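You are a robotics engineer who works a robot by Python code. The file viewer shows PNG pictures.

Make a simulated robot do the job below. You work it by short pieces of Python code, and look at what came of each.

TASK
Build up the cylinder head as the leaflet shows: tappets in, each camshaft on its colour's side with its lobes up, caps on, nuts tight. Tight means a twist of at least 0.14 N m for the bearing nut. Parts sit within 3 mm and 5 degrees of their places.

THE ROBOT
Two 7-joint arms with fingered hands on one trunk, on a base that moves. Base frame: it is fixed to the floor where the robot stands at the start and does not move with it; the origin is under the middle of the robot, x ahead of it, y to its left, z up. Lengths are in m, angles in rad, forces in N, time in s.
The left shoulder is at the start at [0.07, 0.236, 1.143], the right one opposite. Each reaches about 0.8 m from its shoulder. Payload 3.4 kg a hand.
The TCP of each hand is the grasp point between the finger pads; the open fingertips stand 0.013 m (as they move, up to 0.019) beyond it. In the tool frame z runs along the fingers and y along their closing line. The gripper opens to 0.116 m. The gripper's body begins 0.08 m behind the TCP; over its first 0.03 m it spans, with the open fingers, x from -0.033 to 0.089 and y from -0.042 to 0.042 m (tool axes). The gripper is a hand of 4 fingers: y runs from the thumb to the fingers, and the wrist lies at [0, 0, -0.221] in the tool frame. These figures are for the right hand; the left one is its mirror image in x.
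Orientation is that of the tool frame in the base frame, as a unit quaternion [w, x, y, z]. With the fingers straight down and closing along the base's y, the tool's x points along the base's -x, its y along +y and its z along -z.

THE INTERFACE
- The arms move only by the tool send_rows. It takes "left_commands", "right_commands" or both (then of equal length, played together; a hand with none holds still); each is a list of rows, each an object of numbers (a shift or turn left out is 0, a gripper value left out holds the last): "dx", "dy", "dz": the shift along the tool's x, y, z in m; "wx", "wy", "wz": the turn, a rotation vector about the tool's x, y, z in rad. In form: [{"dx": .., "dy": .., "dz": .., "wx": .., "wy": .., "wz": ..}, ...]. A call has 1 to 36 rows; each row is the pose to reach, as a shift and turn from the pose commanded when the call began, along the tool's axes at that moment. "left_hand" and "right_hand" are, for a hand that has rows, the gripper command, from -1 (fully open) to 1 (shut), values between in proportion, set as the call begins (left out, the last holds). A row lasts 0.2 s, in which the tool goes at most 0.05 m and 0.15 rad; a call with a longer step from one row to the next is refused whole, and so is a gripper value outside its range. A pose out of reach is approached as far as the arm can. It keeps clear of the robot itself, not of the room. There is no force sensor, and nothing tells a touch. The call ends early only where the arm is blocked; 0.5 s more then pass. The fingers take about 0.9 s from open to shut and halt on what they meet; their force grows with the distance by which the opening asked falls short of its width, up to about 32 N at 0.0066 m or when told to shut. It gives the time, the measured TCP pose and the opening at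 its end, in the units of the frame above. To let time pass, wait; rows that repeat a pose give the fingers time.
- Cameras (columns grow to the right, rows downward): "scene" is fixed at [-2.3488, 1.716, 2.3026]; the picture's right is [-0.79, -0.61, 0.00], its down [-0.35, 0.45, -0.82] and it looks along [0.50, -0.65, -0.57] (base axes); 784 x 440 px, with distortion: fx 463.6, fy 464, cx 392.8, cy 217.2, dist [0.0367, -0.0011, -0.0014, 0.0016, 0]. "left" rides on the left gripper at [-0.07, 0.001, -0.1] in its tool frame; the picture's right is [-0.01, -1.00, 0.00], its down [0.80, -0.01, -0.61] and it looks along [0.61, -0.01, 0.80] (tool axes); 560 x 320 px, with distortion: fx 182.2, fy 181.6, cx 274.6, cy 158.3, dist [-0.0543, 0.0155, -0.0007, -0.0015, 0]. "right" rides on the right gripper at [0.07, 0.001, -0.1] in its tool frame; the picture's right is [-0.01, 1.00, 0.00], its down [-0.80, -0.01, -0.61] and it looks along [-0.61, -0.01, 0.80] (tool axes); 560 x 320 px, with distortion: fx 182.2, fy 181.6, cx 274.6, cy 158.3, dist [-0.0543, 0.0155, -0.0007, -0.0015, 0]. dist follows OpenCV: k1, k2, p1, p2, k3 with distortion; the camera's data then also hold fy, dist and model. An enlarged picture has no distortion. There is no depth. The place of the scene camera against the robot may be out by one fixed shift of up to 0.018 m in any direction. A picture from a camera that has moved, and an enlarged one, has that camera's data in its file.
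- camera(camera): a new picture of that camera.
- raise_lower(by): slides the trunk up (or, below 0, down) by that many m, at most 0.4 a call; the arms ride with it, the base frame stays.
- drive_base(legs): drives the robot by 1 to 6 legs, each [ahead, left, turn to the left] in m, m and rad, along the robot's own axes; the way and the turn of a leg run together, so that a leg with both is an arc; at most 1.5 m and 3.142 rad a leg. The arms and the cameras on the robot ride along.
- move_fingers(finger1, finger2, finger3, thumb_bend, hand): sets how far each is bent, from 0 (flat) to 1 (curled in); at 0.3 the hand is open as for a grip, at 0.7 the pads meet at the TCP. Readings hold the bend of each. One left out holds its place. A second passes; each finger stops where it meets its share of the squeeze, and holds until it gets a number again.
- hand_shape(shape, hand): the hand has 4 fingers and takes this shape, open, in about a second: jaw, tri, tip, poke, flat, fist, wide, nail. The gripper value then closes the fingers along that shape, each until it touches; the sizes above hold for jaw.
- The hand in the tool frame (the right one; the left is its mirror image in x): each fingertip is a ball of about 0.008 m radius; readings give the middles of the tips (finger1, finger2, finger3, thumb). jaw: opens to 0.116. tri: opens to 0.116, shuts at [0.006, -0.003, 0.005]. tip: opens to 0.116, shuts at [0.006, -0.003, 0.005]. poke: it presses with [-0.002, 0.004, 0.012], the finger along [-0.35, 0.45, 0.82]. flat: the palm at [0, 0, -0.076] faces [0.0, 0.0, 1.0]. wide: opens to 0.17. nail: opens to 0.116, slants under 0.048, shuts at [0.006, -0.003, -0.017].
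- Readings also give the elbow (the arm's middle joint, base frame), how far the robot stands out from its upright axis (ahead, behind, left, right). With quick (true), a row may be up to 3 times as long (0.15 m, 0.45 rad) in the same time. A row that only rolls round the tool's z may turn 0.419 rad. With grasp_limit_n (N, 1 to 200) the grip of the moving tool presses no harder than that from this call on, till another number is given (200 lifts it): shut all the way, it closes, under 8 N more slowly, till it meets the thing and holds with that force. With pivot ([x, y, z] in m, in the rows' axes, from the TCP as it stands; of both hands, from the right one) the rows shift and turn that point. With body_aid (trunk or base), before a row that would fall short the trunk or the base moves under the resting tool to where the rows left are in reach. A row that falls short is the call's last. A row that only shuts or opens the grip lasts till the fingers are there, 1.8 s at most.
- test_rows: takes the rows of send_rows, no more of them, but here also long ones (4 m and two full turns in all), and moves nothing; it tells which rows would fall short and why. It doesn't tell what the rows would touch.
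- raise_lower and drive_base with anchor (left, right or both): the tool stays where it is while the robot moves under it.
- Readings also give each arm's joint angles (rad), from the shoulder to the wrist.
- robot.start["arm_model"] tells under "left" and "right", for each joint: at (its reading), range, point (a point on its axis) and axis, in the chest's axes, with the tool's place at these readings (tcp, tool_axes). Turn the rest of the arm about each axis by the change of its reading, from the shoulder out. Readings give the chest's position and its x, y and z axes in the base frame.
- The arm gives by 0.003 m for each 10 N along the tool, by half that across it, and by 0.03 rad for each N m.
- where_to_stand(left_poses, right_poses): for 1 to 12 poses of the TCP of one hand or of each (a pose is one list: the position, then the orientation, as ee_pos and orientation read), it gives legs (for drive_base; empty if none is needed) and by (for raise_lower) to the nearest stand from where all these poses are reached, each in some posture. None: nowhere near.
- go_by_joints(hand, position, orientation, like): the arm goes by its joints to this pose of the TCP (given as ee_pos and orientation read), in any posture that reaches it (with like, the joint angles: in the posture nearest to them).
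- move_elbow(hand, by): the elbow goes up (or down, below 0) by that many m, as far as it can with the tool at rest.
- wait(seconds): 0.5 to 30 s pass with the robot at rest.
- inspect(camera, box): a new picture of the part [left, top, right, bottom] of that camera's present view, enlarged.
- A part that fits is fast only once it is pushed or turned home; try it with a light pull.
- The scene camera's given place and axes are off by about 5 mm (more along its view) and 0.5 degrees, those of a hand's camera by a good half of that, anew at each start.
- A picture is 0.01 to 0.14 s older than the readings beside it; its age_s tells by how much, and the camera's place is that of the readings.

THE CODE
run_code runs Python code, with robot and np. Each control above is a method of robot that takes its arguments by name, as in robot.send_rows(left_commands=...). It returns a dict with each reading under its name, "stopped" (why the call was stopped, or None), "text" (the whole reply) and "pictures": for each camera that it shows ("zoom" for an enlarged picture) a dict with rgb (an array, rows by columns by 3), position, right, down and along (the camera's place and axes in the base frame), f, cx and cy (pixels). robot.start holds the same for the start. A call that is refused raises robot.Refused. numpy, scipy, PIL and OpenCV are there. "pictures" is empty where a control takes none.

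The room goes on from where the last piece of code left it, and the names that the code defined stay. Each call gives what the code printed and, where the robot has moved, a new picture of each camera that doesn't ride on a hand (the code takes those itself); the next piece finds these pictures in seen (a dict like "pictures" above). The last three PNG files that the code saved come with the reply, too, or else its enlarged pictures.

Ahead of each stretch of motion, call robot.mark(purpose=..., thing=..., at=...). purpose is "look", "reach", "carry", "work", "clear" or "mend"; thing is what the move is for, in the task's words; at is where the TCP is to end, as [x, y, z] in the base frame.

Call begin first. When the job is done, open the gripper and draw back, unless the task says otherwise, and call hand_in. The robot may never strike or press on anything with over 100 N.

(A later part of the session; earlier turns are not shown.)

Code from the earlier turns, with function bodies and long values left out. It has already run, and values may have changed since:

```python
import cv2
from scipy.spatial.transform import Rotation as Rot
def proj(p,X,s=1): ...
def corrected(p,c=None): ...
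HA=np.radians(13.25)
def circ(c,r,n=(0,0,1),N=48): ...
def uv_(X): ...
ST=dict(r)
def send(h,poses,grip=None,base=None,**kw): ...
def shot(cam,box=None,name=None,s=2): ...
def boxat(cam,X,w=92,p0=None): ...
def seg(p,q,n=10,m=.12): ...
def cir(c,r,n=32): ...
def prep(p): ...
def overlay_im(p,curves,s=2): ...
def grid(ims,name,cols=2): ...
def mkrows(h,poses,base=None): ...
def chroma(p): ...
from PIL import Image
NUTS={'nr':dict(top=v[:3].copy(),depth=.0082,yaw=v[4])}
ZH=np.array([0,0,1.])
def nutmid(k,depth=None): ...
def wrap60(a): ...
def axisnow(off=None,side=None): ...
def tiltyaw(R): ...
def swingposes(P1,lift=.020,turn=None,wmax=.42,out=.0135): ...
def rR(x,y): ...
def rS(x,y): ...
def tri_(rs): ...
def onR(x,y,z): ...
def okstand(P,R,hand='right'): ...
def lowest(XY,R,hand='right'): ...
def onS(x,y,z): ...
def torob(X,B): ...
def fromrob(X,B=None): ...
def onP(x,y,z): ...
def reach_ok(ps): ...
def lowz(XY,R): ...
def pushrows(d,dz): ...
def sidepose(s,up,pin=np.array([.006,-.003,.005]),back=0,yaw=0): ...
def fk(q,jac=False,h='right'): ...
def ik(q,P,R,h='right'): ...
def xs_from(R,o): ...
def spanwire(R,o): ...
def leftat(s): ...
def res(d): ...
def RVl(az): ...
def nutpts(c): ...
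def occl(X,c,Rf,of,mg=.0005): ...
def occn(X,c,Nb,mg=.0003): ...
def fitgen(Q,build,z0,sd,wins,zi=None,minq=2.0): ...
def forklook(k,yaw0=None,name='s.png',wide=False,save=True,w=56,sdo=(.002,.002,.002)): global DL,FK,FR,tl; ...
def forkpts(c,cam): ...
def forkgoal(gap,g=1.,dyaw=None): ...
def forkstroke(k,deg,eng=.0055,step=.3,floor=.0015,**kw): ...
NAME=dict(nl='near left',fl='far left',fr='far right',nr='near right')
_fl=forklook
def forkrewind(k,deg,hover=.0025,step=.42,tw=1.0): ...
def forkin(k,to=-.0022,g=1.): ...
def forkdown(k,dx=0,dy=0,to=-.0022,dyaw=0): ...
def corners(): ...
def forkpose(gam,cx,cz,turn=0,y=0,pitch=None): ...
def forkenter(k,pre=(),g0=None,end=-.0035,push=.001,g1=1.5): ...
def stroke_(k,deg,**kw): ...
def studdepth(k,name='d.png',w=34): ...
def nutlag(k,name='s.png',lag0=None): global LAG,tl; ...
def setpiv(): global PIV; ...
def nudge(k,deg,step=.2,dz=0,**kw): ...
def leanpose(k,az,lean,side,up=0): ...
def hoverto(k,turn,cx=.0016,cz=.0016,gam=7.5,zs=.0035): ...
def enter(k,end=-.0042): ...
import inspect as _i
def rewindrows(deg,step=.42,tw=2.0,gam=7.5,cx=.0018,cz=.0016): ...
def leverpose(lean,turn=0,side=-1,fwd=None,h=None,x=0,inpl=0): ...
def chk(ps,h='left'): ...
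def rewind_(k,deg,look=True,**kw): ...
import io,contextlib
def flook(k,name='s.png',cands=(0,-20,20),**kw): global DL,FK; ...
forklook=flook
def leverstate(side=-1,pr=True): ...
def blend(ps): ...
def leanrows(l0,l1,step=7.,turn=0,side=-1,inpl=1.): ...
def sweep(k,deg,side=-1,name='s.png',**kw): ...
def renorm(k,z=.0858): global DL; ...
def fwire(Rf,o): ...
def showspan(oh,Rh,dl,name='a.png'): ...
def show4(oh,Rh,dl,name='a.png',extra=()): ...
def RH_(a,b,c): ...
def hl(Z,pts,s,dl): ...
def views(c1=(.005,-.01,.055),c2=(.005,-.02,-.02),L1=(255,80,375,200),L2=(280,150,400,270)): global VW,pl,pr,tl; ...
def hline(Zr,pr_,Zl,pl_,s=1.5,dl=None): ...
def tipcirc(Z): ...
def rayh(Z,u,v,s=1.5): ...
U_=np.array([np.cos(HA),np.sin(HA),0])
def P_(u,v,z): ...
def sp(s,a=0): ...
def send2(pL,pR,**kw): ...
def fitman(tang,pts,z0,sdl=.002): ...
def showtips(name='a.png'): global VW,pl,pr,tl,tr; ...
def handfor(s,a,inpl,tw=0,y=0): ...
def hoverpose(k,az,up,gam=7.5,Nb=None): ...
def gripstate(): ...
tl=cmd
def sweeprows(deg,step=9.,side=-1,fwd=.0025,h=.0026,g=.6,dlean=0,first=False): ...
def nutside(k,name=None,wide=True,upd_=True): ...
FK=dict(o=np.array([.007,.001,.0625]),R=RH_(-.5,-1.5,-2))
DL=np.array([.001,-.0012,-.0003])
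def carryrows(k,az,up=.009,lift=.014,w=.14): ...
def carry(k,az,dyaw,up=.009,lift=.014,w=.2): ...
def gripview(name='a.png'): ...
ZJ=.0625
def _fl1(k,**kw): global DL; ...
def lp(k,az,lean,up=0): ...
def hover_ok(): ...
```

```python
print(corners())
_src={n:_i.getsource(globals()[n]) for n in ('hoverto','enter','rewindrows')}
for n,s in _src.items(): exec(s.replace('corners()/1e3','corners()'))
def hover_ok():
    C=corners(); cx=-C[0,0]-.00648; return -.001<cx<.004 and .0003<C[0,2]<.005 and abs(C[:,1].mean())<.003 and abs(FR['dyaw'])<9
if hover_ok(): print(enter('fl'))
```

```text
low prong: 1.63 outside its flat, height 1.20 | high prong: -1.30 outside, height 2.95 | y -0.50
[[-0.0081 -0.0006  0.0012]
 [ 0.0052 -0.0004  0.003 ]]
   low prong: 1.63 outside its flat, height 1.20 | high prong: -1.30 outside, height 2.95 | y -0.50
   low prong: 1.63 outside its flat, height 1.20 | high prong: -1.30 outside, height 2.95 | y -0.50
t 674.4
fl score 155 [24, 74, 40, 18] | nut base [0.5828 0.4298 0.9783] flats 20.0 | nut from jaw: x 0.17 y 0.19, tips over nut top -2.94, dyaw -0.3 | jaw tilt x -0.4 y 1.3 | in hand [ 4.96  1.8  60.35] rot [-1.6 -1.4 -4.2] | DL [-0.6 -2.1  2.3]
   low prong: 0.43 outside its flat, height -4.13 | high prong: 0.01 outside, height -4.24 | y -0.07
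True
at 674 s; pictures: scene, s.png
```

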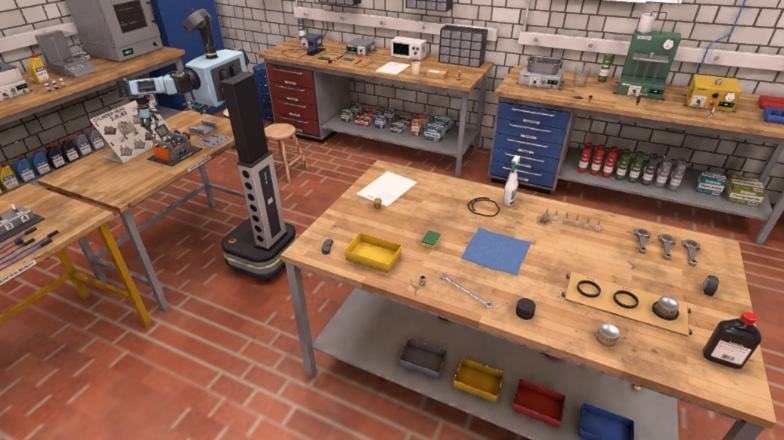

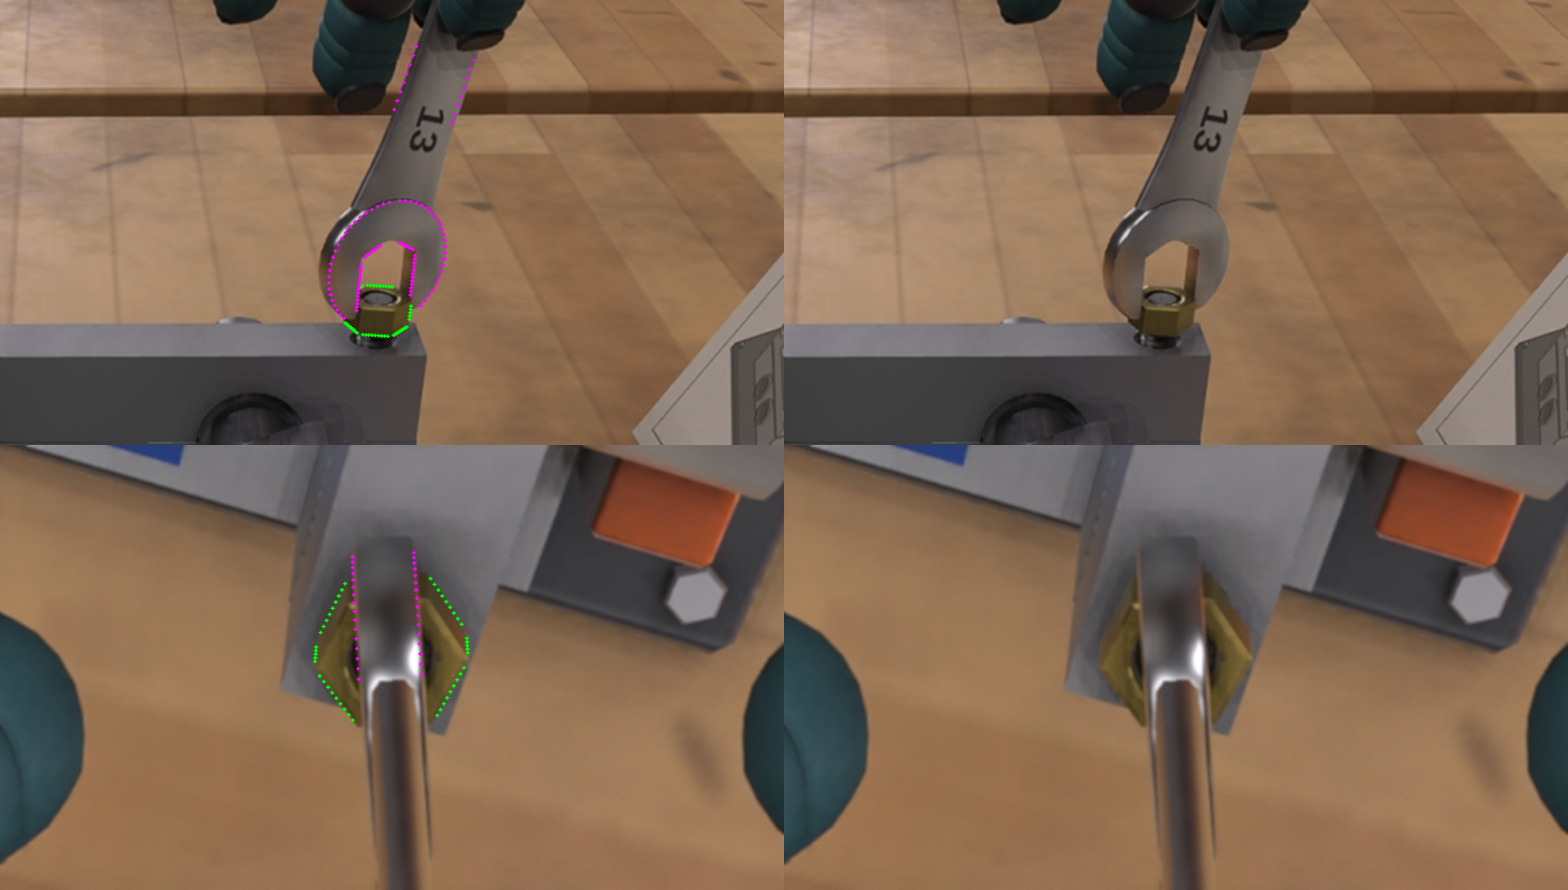

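```python
TURN={'fl':0,'fr':0,'nr':0}
def handaz(): return (np.degrees(np.arctan2(tl[1][1,0],tl[1][0,0])-HA)+360)%360-180
def stroke(k,deg,eng=.0044,floor=.0022,step=.3,lag=3,look=True):
    N=NUTS[k]; top=.0168-N['depth']; d1=N['depth']+deg/360*.00125
    z0=top+FR['gap']-.00125; z1=max(top-eng,floor); z2=max(.0168-d1-eng,floor)     # heights of the tips over the cap
    A=FR['axis']+[0,0,.003]; sh=FR['yh']*FR['y']*.7; ps=[]; a=np.radians(deg+lag)
    n=int(np.ceil(a/step+1.1)); wt=np.ones(n); wt[0]=.4; wt[-1]=.45
    for i,s in enumerate(np.cumsum(wt)/wt.sum()):
        Q=Rot.from_euler('z',-a*s).as_matrix(); ps.append((A+Q@(tl[0]+sh-A)+ZH*(z1-z0+(z2-z1)*s),Q@tl[1]))
    r=robot.test_rows(left_commands=mkrows('left',ps,tl))
    if not r['text'].startswith('every row'): print(r['text'][:500]); return False
    robot.mark(purpose='work',thing='bearing nut (%s)'%NAME[k],at=[float(a) for a in ps[-1][0]])
    send('left',ps,base=tl,quick=True); print('t',ST['time_s'],ST['left_joint angles'],ST['left_fingertips'][1:3])
    y0=N['yaw']; N['depth']=d1; N['yaw']-=np.radians(deg); forklook(k); corners()
    d=deg+wrap60(np.degrees(y0-FR['yaw'])-deg); TURN[k]+=d; print('   turned %.0f, in all %.0f, hand az %.0f, hand lag %.1f'%(d,TURN[k],handaz(),wrap60(np.degrees(FR['yaw']-HA)-handaz()))); return True
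stroke('fl',320)
```

```text
t 679.0 [1.515, 0.637, -1.948, 1.531, -1.616, 1.161, -2.88] [[0.0184, 0.0075, 0.0037], [0.0184, -0.008, 0.0029]]
fl score 149 [29, 73, 34, 13] | nut base [0.5828 0.4298 0.977 ] flats 0.2 | nut from jaw: x 0.39 y -0.32, tips over nut top -2.75, dyaw 2.1 | jaw tilt x -0.3 y 0.5 | in hand [ 5.14  0.93 61.62] rot [-0.7 -0.9 -5.1] | DL [-0.2 -1.7  0.6]
   low prong: 0.65 outside its flat, height -3.96 | high prong: -0.22 outside, height -4.04 | y 0.35
   turned 320, in all 320, hand az -127, hand lag 7.2
at 679 s; pictures: scene, s.png
```

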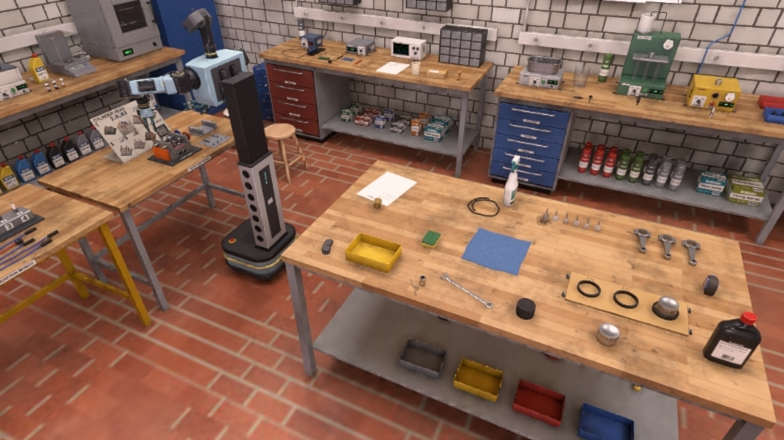

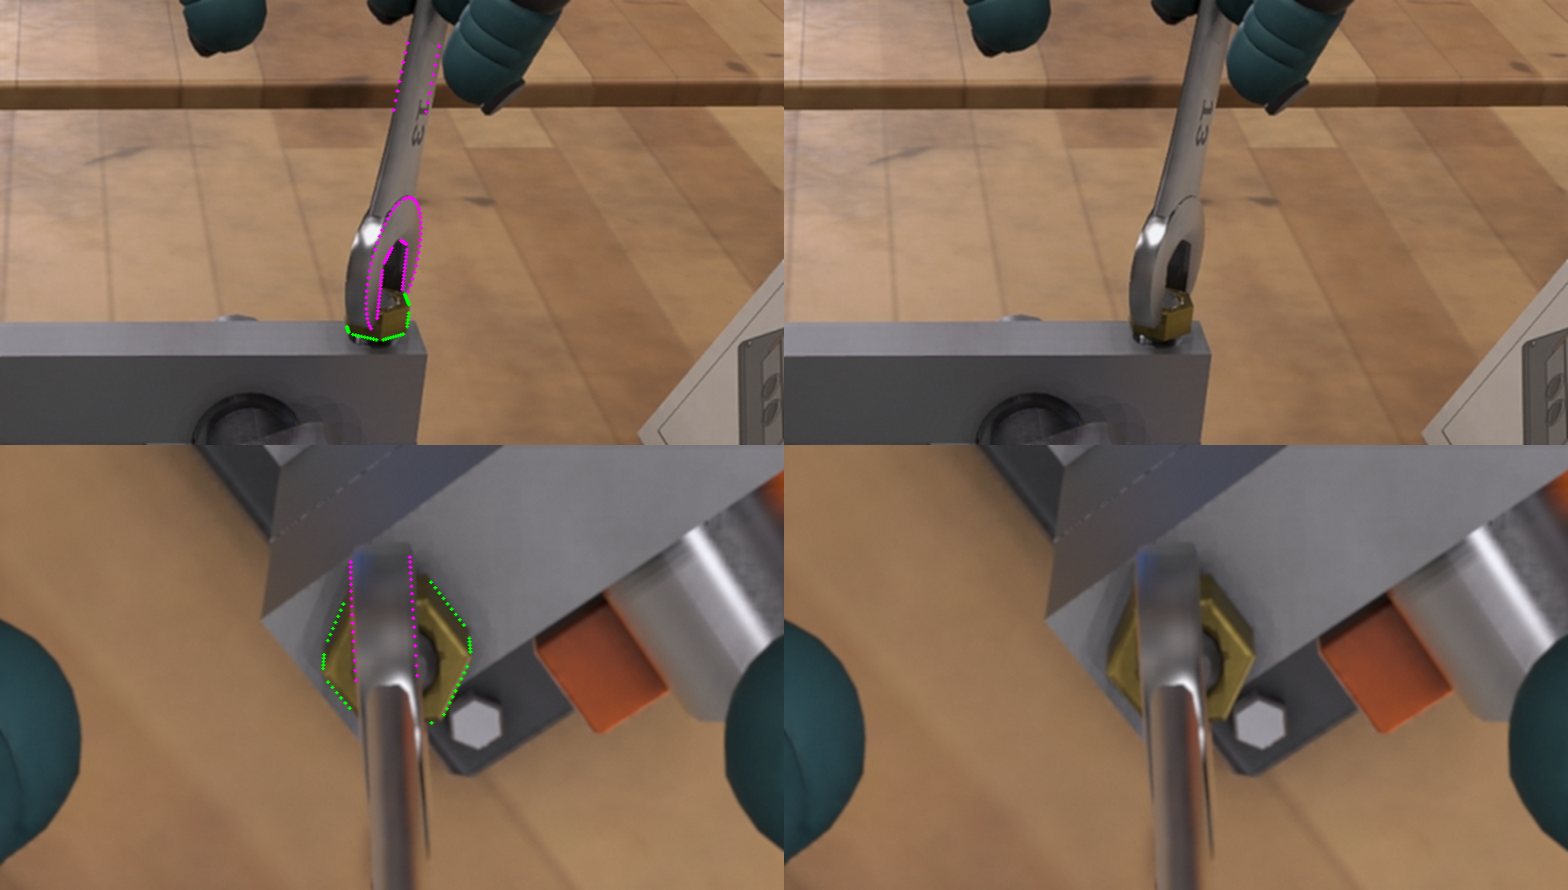

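```python
exec(_src['rewindrows'].replace('corners()/1e3','corners()').replace('((.35,1.5),(.85,2),(1.15,2),(1.2,2))','((.35,1.5),(.85,2),(1.15,2))'))
def cycle(k,back,deg=None,tw=.5):
    y0=NUTS[k]['yaw']; rewind_(k,back,tw=tw); d=wrap60(np.degrees(y0-FR['yaw']))
    if abs(d)>4: print('   !! nut moved by',d,'while I was off it'); TURN[k]+=d; return False
    if not hover_ok(): print('   !! hover off'); return False
    if not enter(k): print('   !! not on'); return False
    TURN[k]+=wrap60(np.degrees(y0-FR['yaw']))
    return stroke(k,deg) if deg else True
cycle('fl',300)
```

```text
low prong: 0.65 outside its flat, height -3.96 | high prong: -0.22 outside, height -4.04 | y 0.35
t 683.3 [1.545, 0.771, -1.965, 1.775, -1.829, 1.1, 2.585] [[0.0184, 0.0075, 0.0037], [0.0184, -0.008, 0.0029]]
fl score 177 [45, 80, 35, 16] | nut base [0.5829 0.4296 0.9772] flats 0.3 | nut from jaw: x 3.57 y 1.31, tips over nut top 4.49, dyaw 0.9 | jaw tilt x 6.3 y -0.3 | in hand [ 4.64  1.18 59.98] rot [-0.2 -2.3 -3.6] | DL [ 0.7 -3.5  2.8]
   low prong: 3.18 outside its flat, height 2.51 | high prong: -2.82 outside, height 3.99 | y -1.39
   low prong: 3.18 outside its flat, height 2.51 | high prong: -2.82 outside, height 3.99 | y -1.39
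   low prong: 3.18 outside its flat, height 2.51 | high prong: -2.82 outside, height 3.99 | y -1.39
t 685.3
fl score 150 [28, 68, 35, 20] | nut base [0.5828 0.4302 0.9768] flats 0.7 | nut from jaw: x 0.16 y -1.21, tips over nut top -4.27, dyaw 0.4 | jaw tilt x -0.4 y 2.0 | in hand [ 4.83  1.22 61.07] rot [-2.1 -2.6 -3.9] | DL [ 1.5 -2.7  2.4]
   low prong: 0.42 outside its flat, height -5.48 | high prong: 0.02 outside, height -5.56 | y 1.38
at 685 s; pictures: scene, s.png
```

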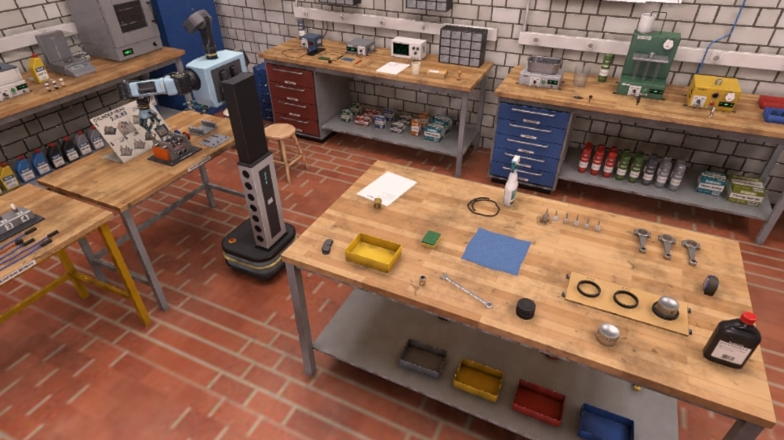

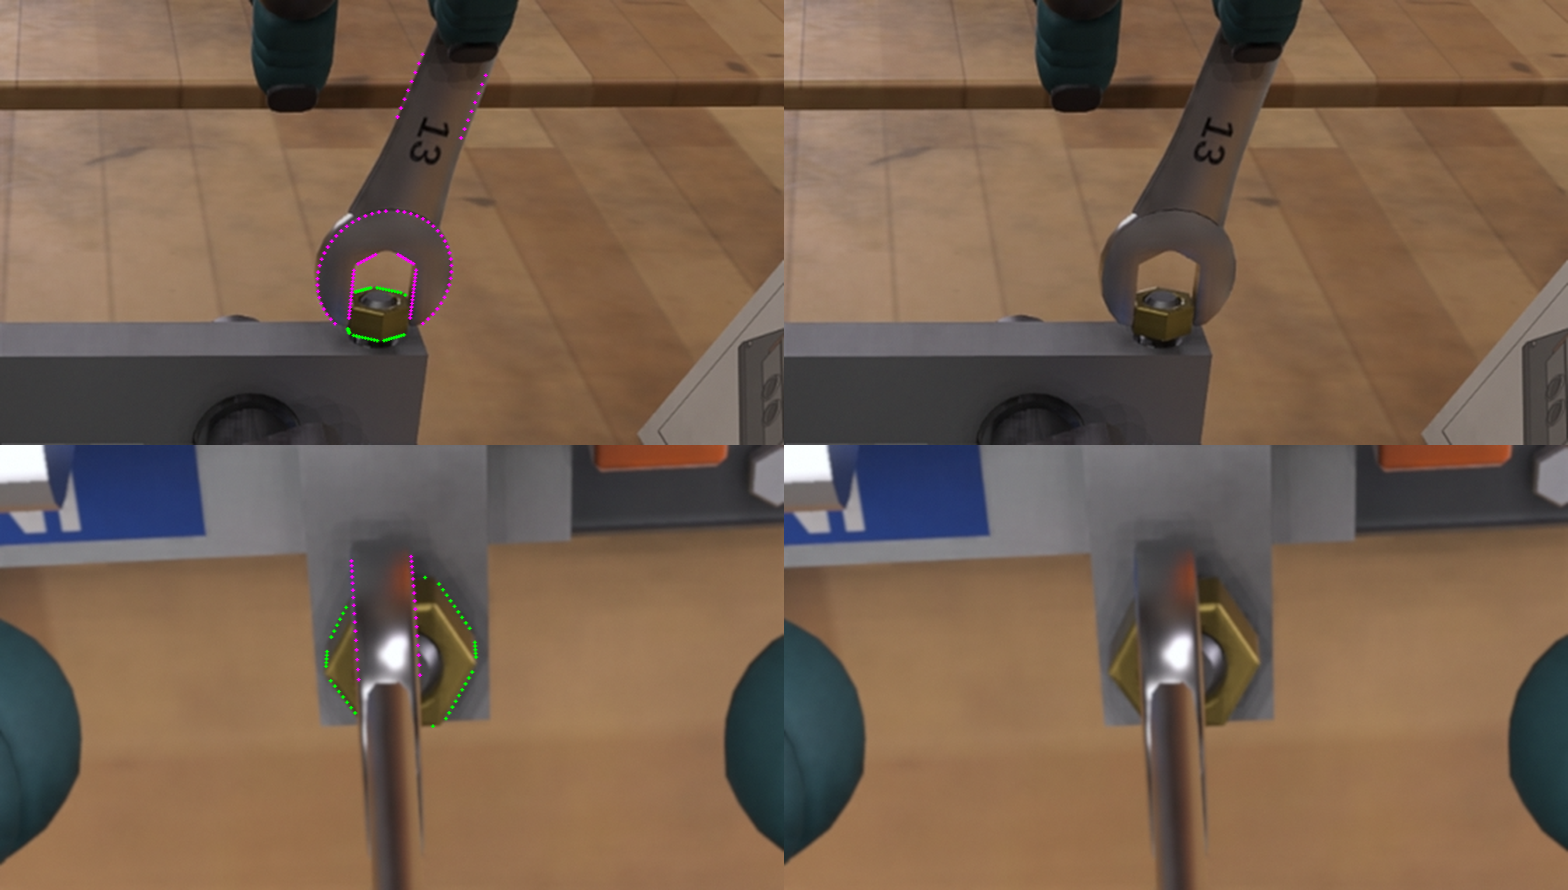

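```python
def forkenter(k,pre=(),g0=7.5,end=-.0042,push=.0009,g1=0):
    c=np.array([-.07,.001,-.1]); xj=(c+(FK['o']-c)*(ZJ-c[2])/(FK['o'][2]-c[2]))[0]; back=float(np.clip(.6*(.0064-xj),-.0003,.0009))
    h=-.0133*np.sin(np.radians(g0))/2
    W=list(pre)+[(g0,.0001,h),(g0,-push,h),(g0-1,-push,h-.0012),((g0+g1)/2-.5,-push*.7,(h+end)/2-.0006),(g1+.7,0,end),(g1,.0002+back,end)]; ps=[forkpose(*w) for w in W]
    robot.mark(purpose='work',thing='bearing nut (%s)'%NAME[k],at=[float(a) for a in ps[-1][0]])
    send('left',ps,base=tl); print('t',ST['time_s']); forklook(k); corners()
def enter(k,end=-.0042):
    C=corners(); cx=-C[0,0]-.00648; cz=C[0,2]; pre=[]
    if cx<.0005 and cz<.001: pre+=[(7.4,max(cx,0),.0014)]
    if cx<.0007 or cz>.0025: pre+=[(7.4,.0013,.0012)]
    pre+=[(7.5,.0013,min(cz-.0008,.0002) if cx>=.0007 else .0002),(7.5,.0012,-.0008)]
    forkenter(k,pre=pre,end=end,g1=float(np.clip(np.degrees(Rot.from_matrix(FK['R']).as_rotvec()[1]),-1.5,1))); return FR['gap']<-.001
if stroke('fl',255): cycle('fl',240)
```

```text
t 689.1 [1.496, 0.597, -1.923, 1.473, -1.611, 1.204, -2.1] [[0.0184, 0.0075, 0.0037], [0.0184, -0.008, 0.0029]]
fl score 153 [25, 67, 39, 22] | nut base [0.5834 0.4306 0.9757] flats 44.9 | nut from jaw: x -0.53 y -0.87, tips over nut top -3.40, dyaw 1.6 | jaw tilt x -0.7 y 0.4 | in hand [ 5.94  0.47 62.  ] rot [-0.9 -2.7 -4.8] | DL [-1.6 -2.   1.7]
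   low prong: -0.23 outside its flat, height -4.57 | high prong: 0.66 outside, height -4.74 | y 0.92
   turned 256, in all 575, hand az -81, hand lag 6.3
   low prong: -0.23 outside its flat, height -4.57 | high prong: 0.66 outside, height -4.74 | y 0.92
t 692.9 [1.508, 0.831, -1.944, 1.81, -1.873, 1.045, 2.318] [[0.0184, 0.0075, 0.0037], [0.0184, -0.008, 0.0029]]
fl score 137 [44, 35, 35, 24] | nut base [0.583  0.4304 0.9756] flats 46.4 | nut from jaw: x 4.36 y -0.19, tips over nut top 4.78, dyaw 1.7 | jaw tilt x 8.1 y -0.0 | in hand [ 5.17  0.46 60.57] rot [-0.4 -2.4 -3.9] | DL [ 0.9 -2.5  2.4]
   low prong: 3.81 outside its flat, height 2.59 | high prong: -3.51 outside, height 4.50 | y 0.07
   low prong: 3.81 outside its flat, height 2.59 | high prong: -3.51 outside, height 4.50 | y 0.07
   low prong: 3.81 outside its flat, height 2.59 | high prong: -3.51 outside, height 4.50 | y 0.07
t 695.0
fl score 163 [31, 73, 36, 24] | nut base [0.583  0.4305 0.976 ] flats 45.9 | nut from jaw: x 0.09 y -0.18, tips over nut top -3.86, dyaw 0.5 | jaw tilt x -1.6 y 0.6 | in hand [ 5.32  0.92 60.84] rot [-0.3 -2.2 -2.9] | DL [ 0.2 -2.6  2.3]
   low prong: 0.44 outside its flat, height -4.93 | high prong: -0.01 outside, height -5.30 | y 0.23
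at 695 s; pictures: scene, s.png
```

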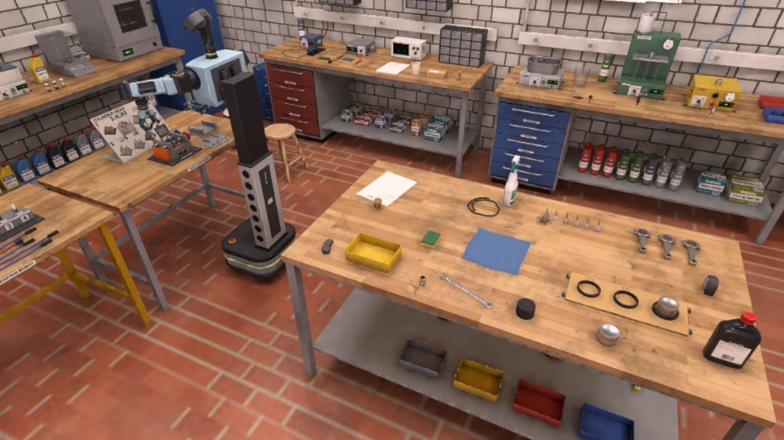

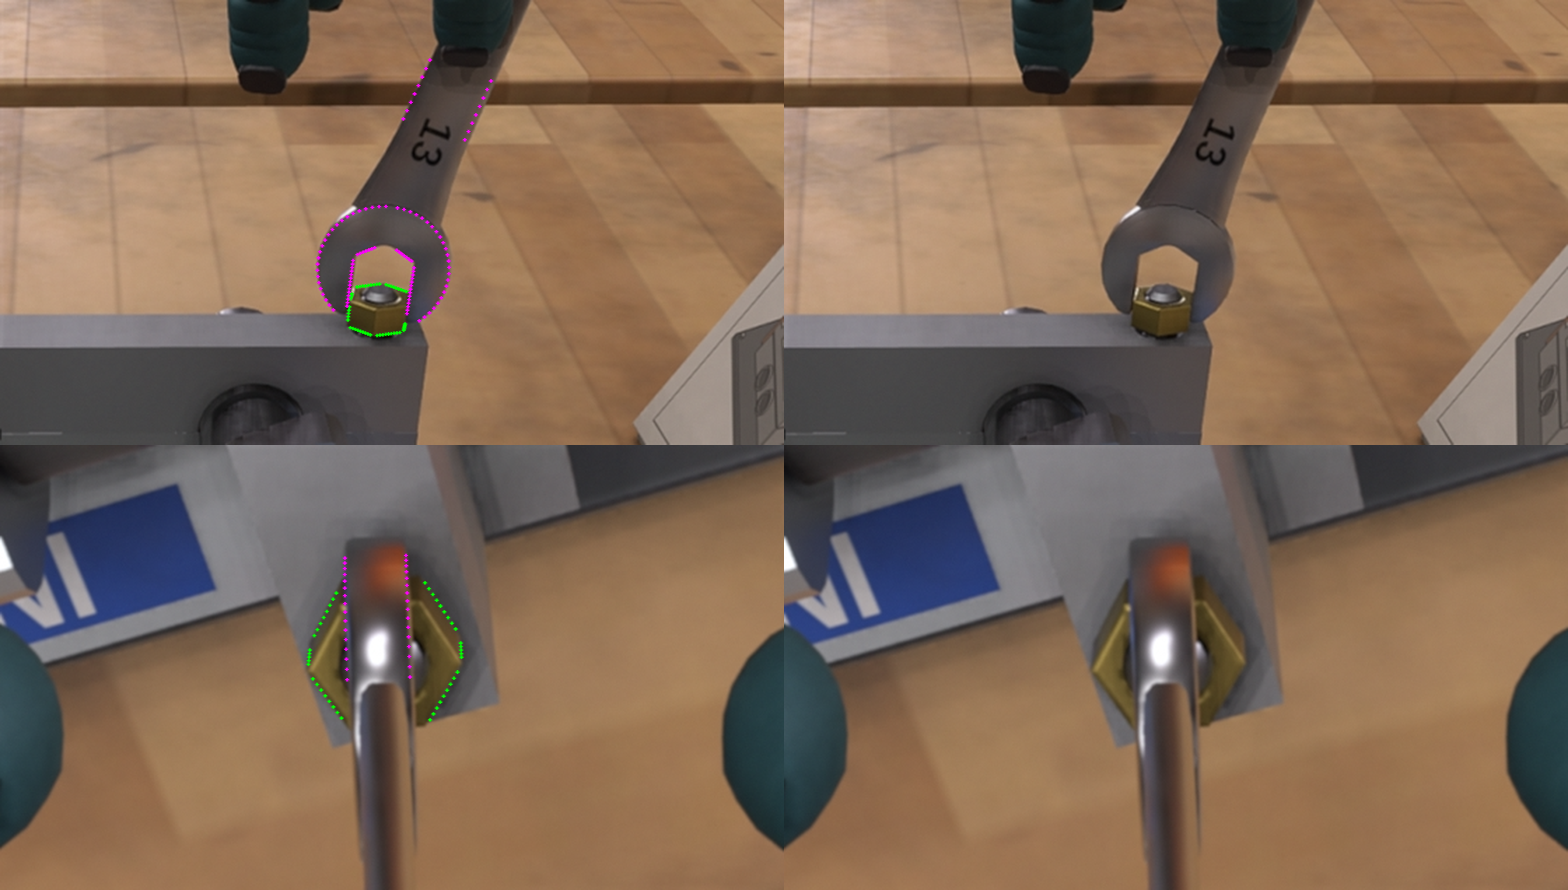

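```python
ZJ=.0605
def _fl1(k,**kw):
    global DL
    c=np.array([-.07,.001,-.1]); o=c+(FK['o']-c)*(ZJ-c[2])/(FK['o'][2]-c[2]); DL=DL+tl[1]@(o-FK['o']); FK['o']=o
    w=Rot.from_matrix(FK['R']).as_rotvec(); w[0]=(-o[1]+np.mean(ST['left_fingertips'][1:3],0)[1])/.057; w[1]=np.radians(-2.2)+(o[0]-.0052)/.058; FK['R']=Rot.from_rotvec(w).as_matrix(); return _fl(k,**kw)
studdepth('fl',w=30)
if stroke('fl',240): cycle('fl',240); studdepth('fl',w=30,name='e.png')
```

```text
stud depth 8.10 (counted 8.10) peak 2.94/1.19
t 698.8 [1.491, 0.634, -1.913, 1.513, -1.63, 1.176, -2.077] [[0.0184, 0.0075, 0.0037], [0.0184, -0.008, 0.0029]]
fl score 153 [17, 73, 41, 23] | nut base [0.5831 0.4304 0.9742] flats 45.4 | nut from jaw: x -0.01 y -0.41, tips over nut top -3.30, dyaw 1.7 | jaw tilt x -1.4 y 1.1 | in hand [ 6.45  0.81 61.46] rot [-0.7 -1.7 -4.1] | DL [-0.6 -2.9  2.1]
   low prong: 0.34 outside its flat, height -4.38 | high prong: 0.09 outside, height -4.72 | y 0.50
   turned 241, in all 815, hand az -80, hand lag 5.8
   low prong: 0.34 outside its flat, height -4.38 | high prong: 0.09 outside, height -4.72 | y 0.50
t 702.4 [1.48, 0.82, -1.906, 1.78, -1.855, 1.079, 2.306] [[0.019, 0.0064, 0.0033], [0.0184, -0.008, 0.0029]]
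fl score 159 [31, 72, 34, 22] | nut base [0.5832 0.431  0.9747] flats 45.4 | nut from jaw: x 4.92 y 1.15, tips over nut top 4.38, dyaw 1.0 | jaw tilt x 7.9 y 1.0 | in hand [ 4.48  0.86 60.46] rot [-1.6 -1.3 -2.5] | DL [ 0.7 -4.   2.6]
   low prong: 4.37 outside its flat, height 2.22 | high prong: -4.06 outside, height 4.06 | y -1.14
   low prong: 4.37 outside its flat, height 2.22 | high prong: -4.06 outside, height 4.06 | y -1.14
   !! hover off
stud depth 9.00 (counted 8.93) peak 3.28/1.73
at 702 s; pictures: scene, d.png, s.png, e.png
```

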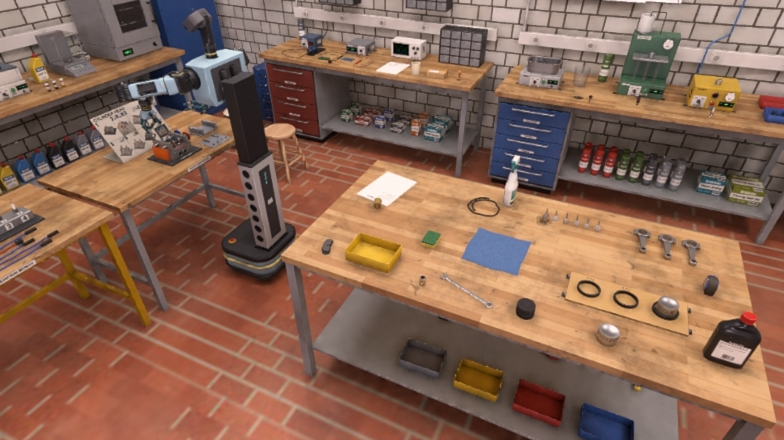

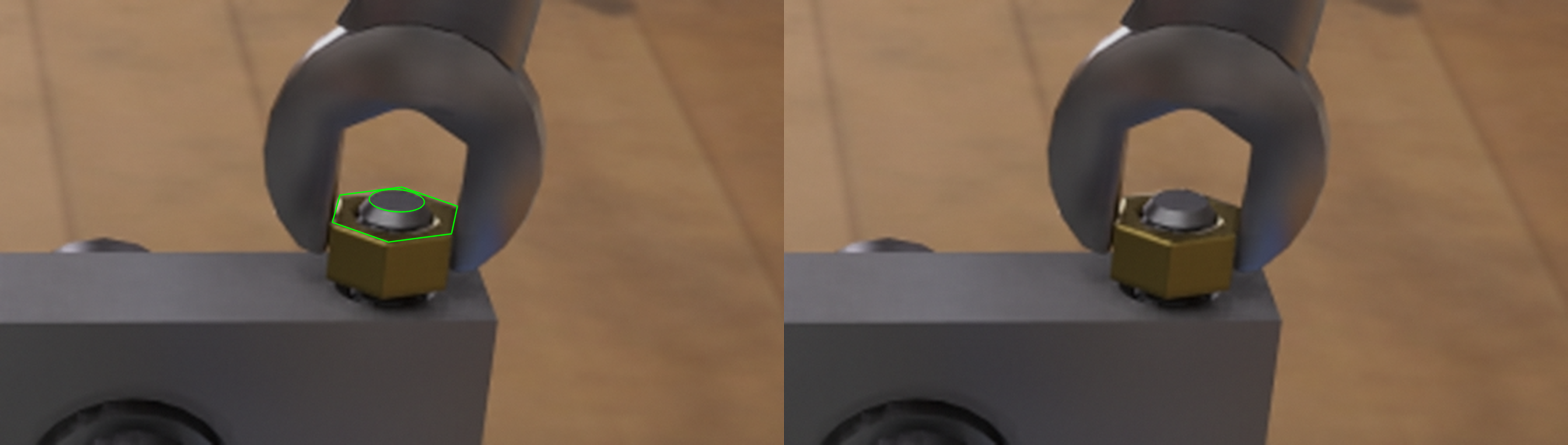

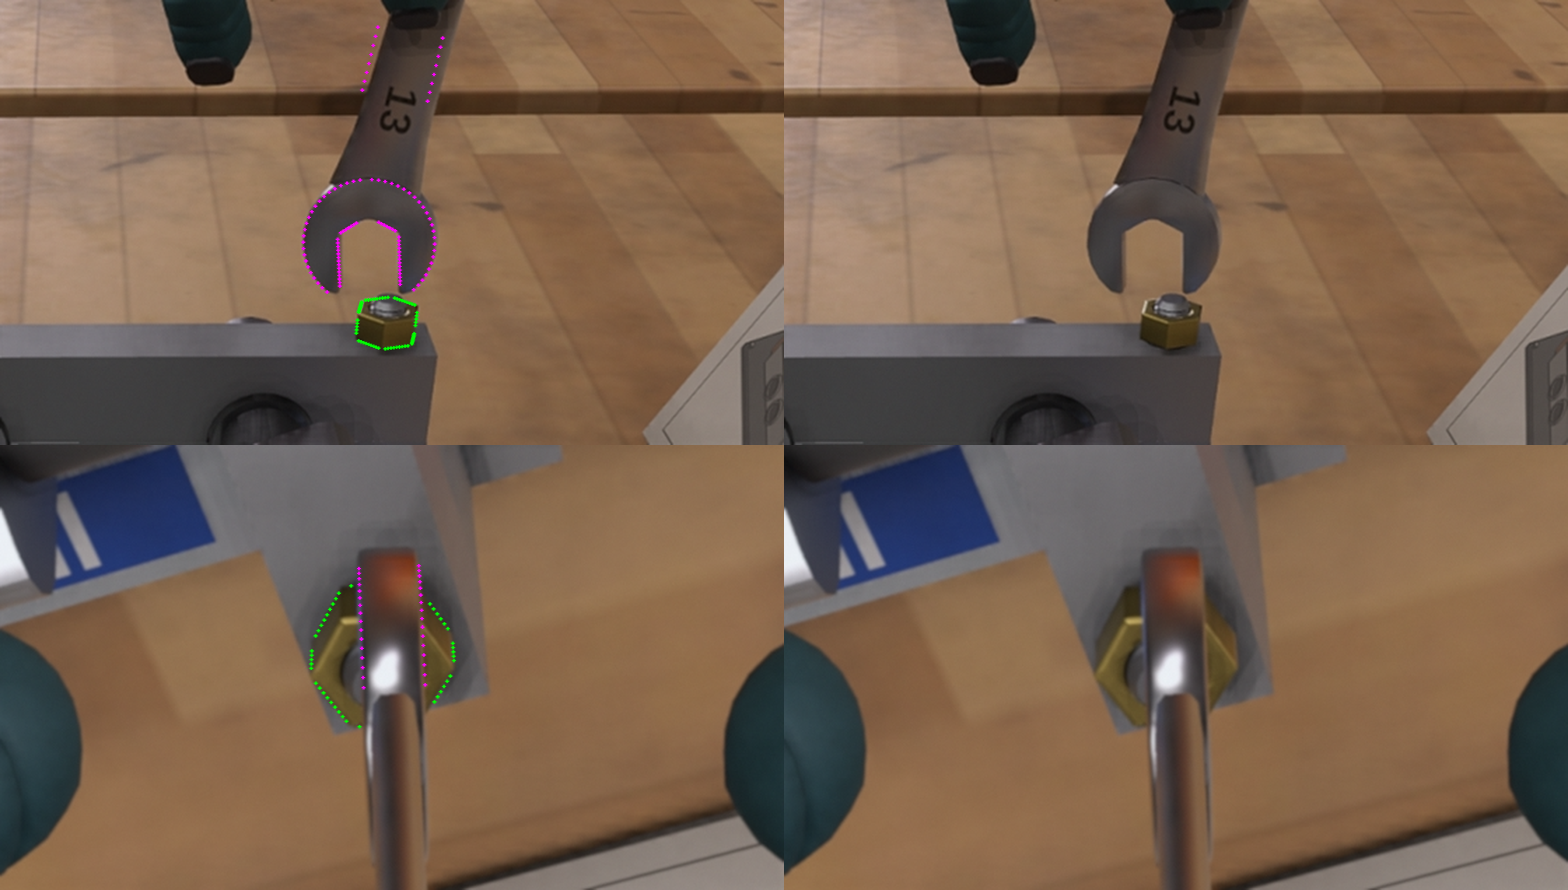

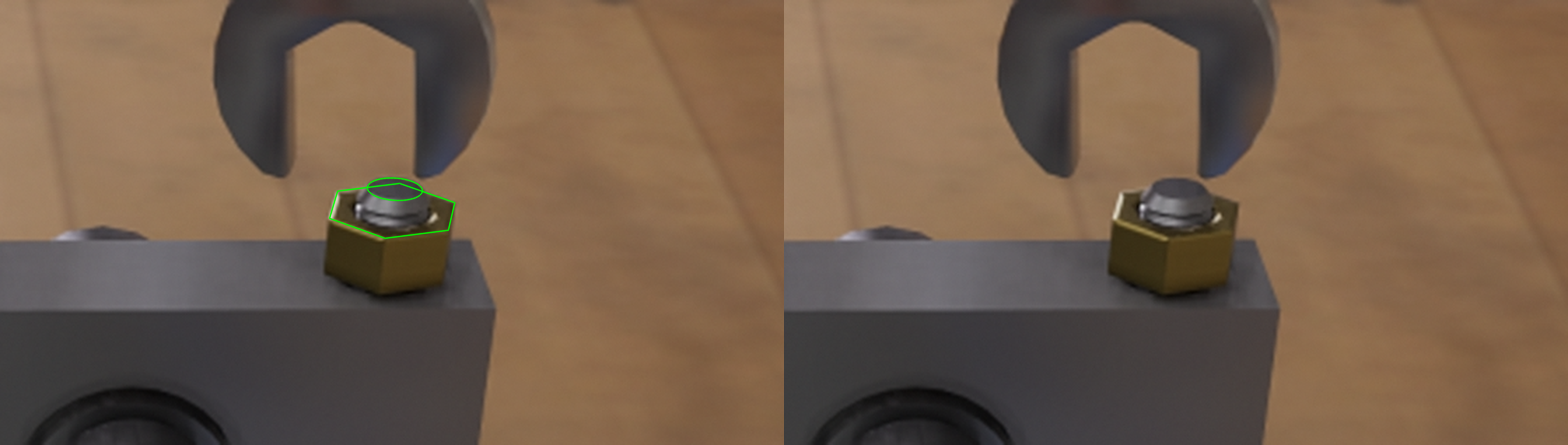

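```python
def flook(k,name='s.png',cands=(0,-20,20),**kw):
    "forklook that tries several nut angles, keeps the best and fits once more from there"
    global FK,DL
    y0=NUTS[k]['yaw']; res=[]; keep=({a:np.copy(b) for a,b in FK.items()},DL.copy(),dict(NUTS[k]))
    for d in cands:
        FK={a:np.copy(b) for a,b in keep[0].items()}; DL=keep[1].copy(); NUTS[k].update(keep[2]); b=io.StringIO()
        with contextlib.redirect_stdout(b): _fl1(k,yaw0=y0+np.radians(d),name=None,**kw)
        t=b.getvalue(); parts=eval(t[t.index('['):t.index(']')+1]); res.append((sum(parts),len(res),FK,DL,dict(NUTS[k])))
        if d==0 and parts[0]+parts[2]>=56: break
    _,_,FK,DL,N=max(res); NUTS[k].update(N); kw.pop('wide',None)
    return _fl1(k,name=name,**kw)
forklook=flook
def hover_ok():
    C=corners(); cx=-C[0,0]-.00648; return -.001<cx<.0055 and .0003<C[0,2]<.005 and abs(C[:,1].mean())<.003 and abs(FR['dyaw'])<9
def rewind_(k,deg,look=True,**kw):
    ps=rewindrows(deg,cx=.0008,cz=.0013,**kw)
    robot.mark(purpose='work',thing='bearing nut (%s)'%NAME[k],at=[float(a) for a in ps[-1][0]])
    send('left',ps,base=tl,quick=True); print('t',ST['time_s'],ST['left_joint angles'],ST['left_fingertips'][1:3])
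    if look: forklook(k)
def forkenter(k,pre=(),g0=7.5,end=-.0042,push=.0009,g1=0):
    h=-.0133*np.sin(np.radians(g0))/2
    W=list(pre)+[(g0,.0001,h),(g0,-push,h),(g0-1,-push,h-.0012),((g0+g1)/2-.5,-push*.7,(h+end)/2-.0006),(g1+.7,0,end),(g1,.0004,end)]; ps=[forkpose(*w) for w in W]
    robot.mark(purpose='work',thing='bearing nut (%s)'%NAME[k],at=[float(a) for a in ps[-1][0]])
    send('left',ps,base=tl); print('t',ST['time_s']); forklook(k); corners()
NUTS['fl']['top']+=ZH*.00004; NUTS['fl']['depth']+=.00004
forklook('fl',name=None)
if enter('fl') and stroke('fl',235): cycle('fl',240); studdepth('fl',w=30,name='e.png')
```

```text
fl score 173 [34, 83, 34, 22] | nut base [0.583  0.4307 0.9748] flats 45.6 | nut from jaw: x 5.06 y 0.85, tips over nut top 4.28, dyaw 1.9 | jaw tilt x 6.0 y 1.2 | in hand [ 4.48  1.06 60.39] rot [-2.  -3.2 -1.8] | DL [ 0.8 -3.7  2.6]
   low prong: 4.70 outside its flat, height 2.33 | high prong: -4.34 outside, height 3.74 | y -0.89
t 704.3
fl score 168 [29, 75, 41, 23] | nut base [0.5829 0.4307 0.9746] flats 45.8 | nut from jaw: x -0.40 y -0.04, tips over nut top -3.60, dyaw 0.8 | jaw tilt x -1.6 y 1.0 | in hand [ 4.21  1.21 60.01] rot [-0.9 -3.6 -1.4] | DL [-0.2 -2.2  3.4]
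   low prong: -0.04 outside its flat, height -4.65 | high prong: 0.47 outside, height -5.04 | y 0.14
t 707.8 [1.499, 0.607, -1.922, 1.496, -1.623, 1.21, -1.963] [[0.019, 0.0064, 0.0033], [0.0184, -0.008, 0.0029]]
fl score 163 [18, 74, 43, 29] | nut base [0.5832 0.4312 0.9736] flats 51.4 | nut from jaw: x -0.11 y 0.13, tips over nut top -2.94, dyaw 1.6 | jaw tilt x -1.7 y 2.3 | in hand [ 4.12  2.16 61.53] rot [-2.3 -3.8 -4.3] | DL [-0.8 -3.4  1.2]
   low prong: 0.25 outside its flat, height -3.99 | high prong: 0.17 outside, height -4.39 | y 0.07
   turned 234, in all 1049, hand az -74, hand lag 5.8
   low prong: 0.25 outside its flat, height -3.99 | high prong: 0.17 outside, height -4.39 | y 0.07
t 711.8 [1.464, 0.829, -1.899, 1.805, -1.918, 1.068, 2.449] [[0.019, 0.0064, 0.0033], [0.0184, -0.008, 0.0029]]
fl score 175 [42, 77, 35, 21] | nut base [0.5835 0.432  0.9733] flats 52.0 | nut from jaw: x 2.95 y 2.12, tips over nut top 3.15, dyaw 1.4 | jaw tilt x 6.1 y 1.6 | in hand [ 2.74  0.85 60.34] rot [-1.8 -5.1 -2.7] | DL [-0.5 -4.2  3.1]
   low prong: 2.55 outside its flat, height 1.19 | high prong: -2.19 outside, height 2.63 | y -2.04
   low prong: 2.55 outside its flat, height 1.19 | high prong: -2.19 outside, height 2.63 | y -2.04
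t 713.8
fl score 157 [31, 65, 42, 20] | nut base [0.5833 0.4314 0.9736] flats 51.6 | nut from jaw: x 0.06 y -0.21, tips over nut top -3.32, dyaw 0.3 | jaw tilt x -1.3 y 1.0 | in hand [ 3.03  1.24 59.88] rot [-1.1 -4.9 -1.9] | DL [ 1.3 -2.7  2.9]
   low prong: 0.39 outside its flat, height -4.41 | high prong: 0.05 outside, height -4.72 | y 0.29
stud depth 10.00 (counted 9.79) peak 3.02/1.93
at 714 s; pictures: scene, s.png, e.png
```

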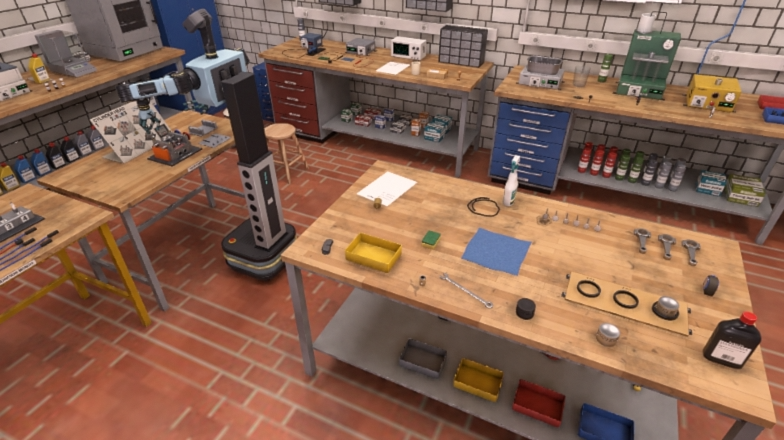

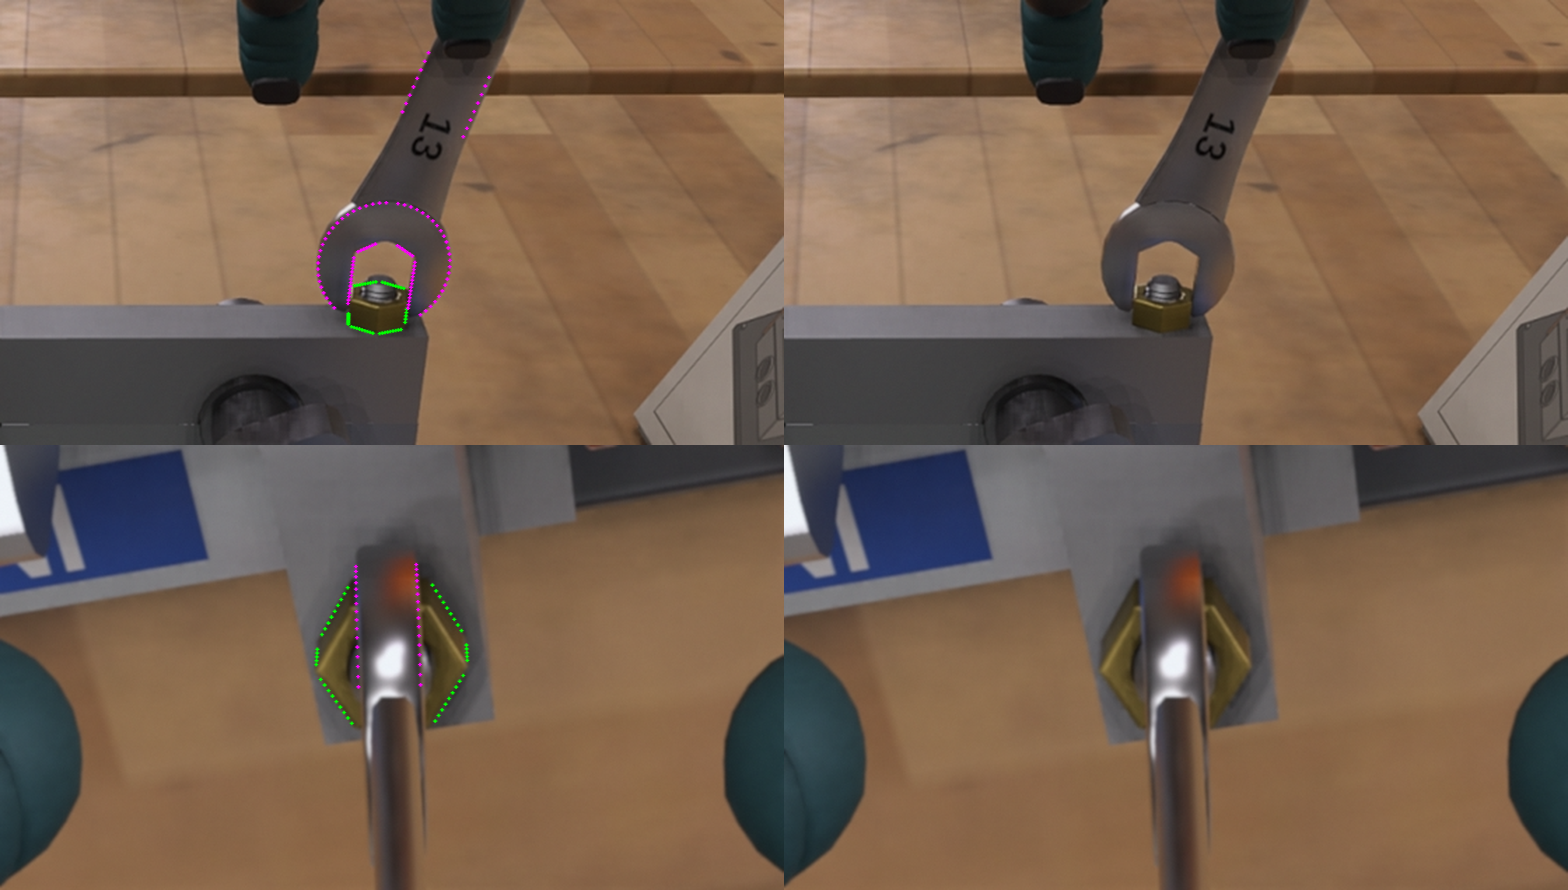

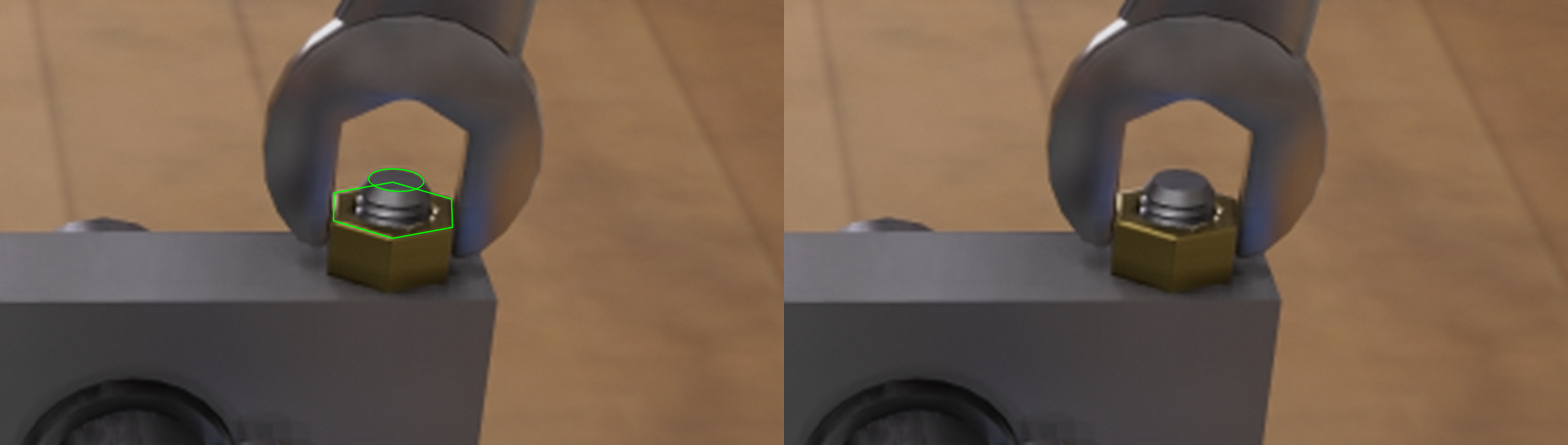

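```python
def depthfit(k,yaw=None,Nb=None):
    "nut and stud top fitted together in the side camera: depth of the nut's base under the stud top"
    N=NUTS[k]; Nb=N['top']-[0,0,N['depth']] if Nb is None else Nb; Z=shot('right',boxat('right',Nb+[0,0,.005],w=30)); Q=[prep(Z),prep(chroma(Z))]; c=Q[0]['position']; cache={}; res=[]
    def build(z,zf):
        Rn=Rot.from_euler('z',z[3]).as_matrix()
        if zf is None:
            X,T=nutpts(Rn.T@(c-z[:3])); cache['g']=(X,T); cache['ok']=X[:,2]<.0062
            a=np.arange(7)*np.pi/3+np.pi/6; H=np.c_[np.cos(a),np.sin(a),0*a]*.00735+[0,0,.0063]; E=[seg(H[i],H[i+1],8,.15) for i in range(6) if ((H[i]+H[i+1])@Rn.T)[:2]@(c-z[:3])[:2]>0]; cache['top']=(np.vstack([e[0] for e in E]),np.vstack([e[1] for e in E]))
        X=cache['g'][0]@Rn.T+z[:3]; S,T=cir(z[:3]+[0,0,z[4]],.003,40)
        return [(0,X,cache['g'][1]@Rn.T,cache['ok']),(1,X,cache['g'][1]@Rn.T,cache['ok']),(0,S,T,np.ones(40,bool))]
    for dx in (0,.001,-.001):
      for dz in (0,.001,-.001):
        for dd in (0,.0004,-.0004):
            z0=np.r_[Nb+U_*dx+[0,0,dz],N['yaw'] if yaw is None else yaw,N['depth']+dd]
            try: res.append(fitgen(Q,build,z0,np.array([.002,.002,.002,.1,.002]),(.0006,.0003)))
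            except Exception as e: pass
    res.sort(key=lambda r:-r[1]); z,sc,parts=res[0]; print(k,'depth',np.round([r[0][4]*1e3 for r in res[:5]],2),'counted %.2f'%(N['depth']*1e3),parts,'flats %.1f'%(np.degrees(z[3]-HA)%60),np.round(uv_(z[:3]),4))
    o=np.array(Image.fromarray(Z['rgb']).resize((784,445),Image.LANCZOS))
    for G in build(z,None)[1:]:
        for a in proj(corrected(Z),G[1][G[3]],1.4): cv2.circle(o,(int(a[0]*16),int(a[1]*16)),14,(0,255,0),-1,cv2.LINE_AA,4)
    return z,o
NUTS['nl']['yaw']=HA+np.radians(19.3)
z1,o1=depthfit('nl'); z2,o2=depthfit('fl'); z3,o3=depthfit('nr'); z4,o4=depthfit('fr'); grid([o1,o2,o3,o4],'a.png')
```

```text
nl depth [10.07 10.07 10.07 10.07 10.07] counted 10.50 [34, 33, 24] flats 19.5 [0.454  0.4295 0.9745]
fl depth [9.96 9.96 9.97 9.95 9.96] counted 9.79 [23, 28, 22] flats 53.3 [0.583  0.4302 0.9741]
nr depth [8.19 8.23 8.25 8.25 8.27] counted 8.20 [29, 33, 26] flats 10.3 [0.4533 0.3035 0.9776]
fr depth [6.21 6.2  6.21 6.21 6.22] counted 6.03 [31, 23, 33] flats 7.2 [0.5819 0.3042 0.9788]
at 714 s; pictures: a.png
```

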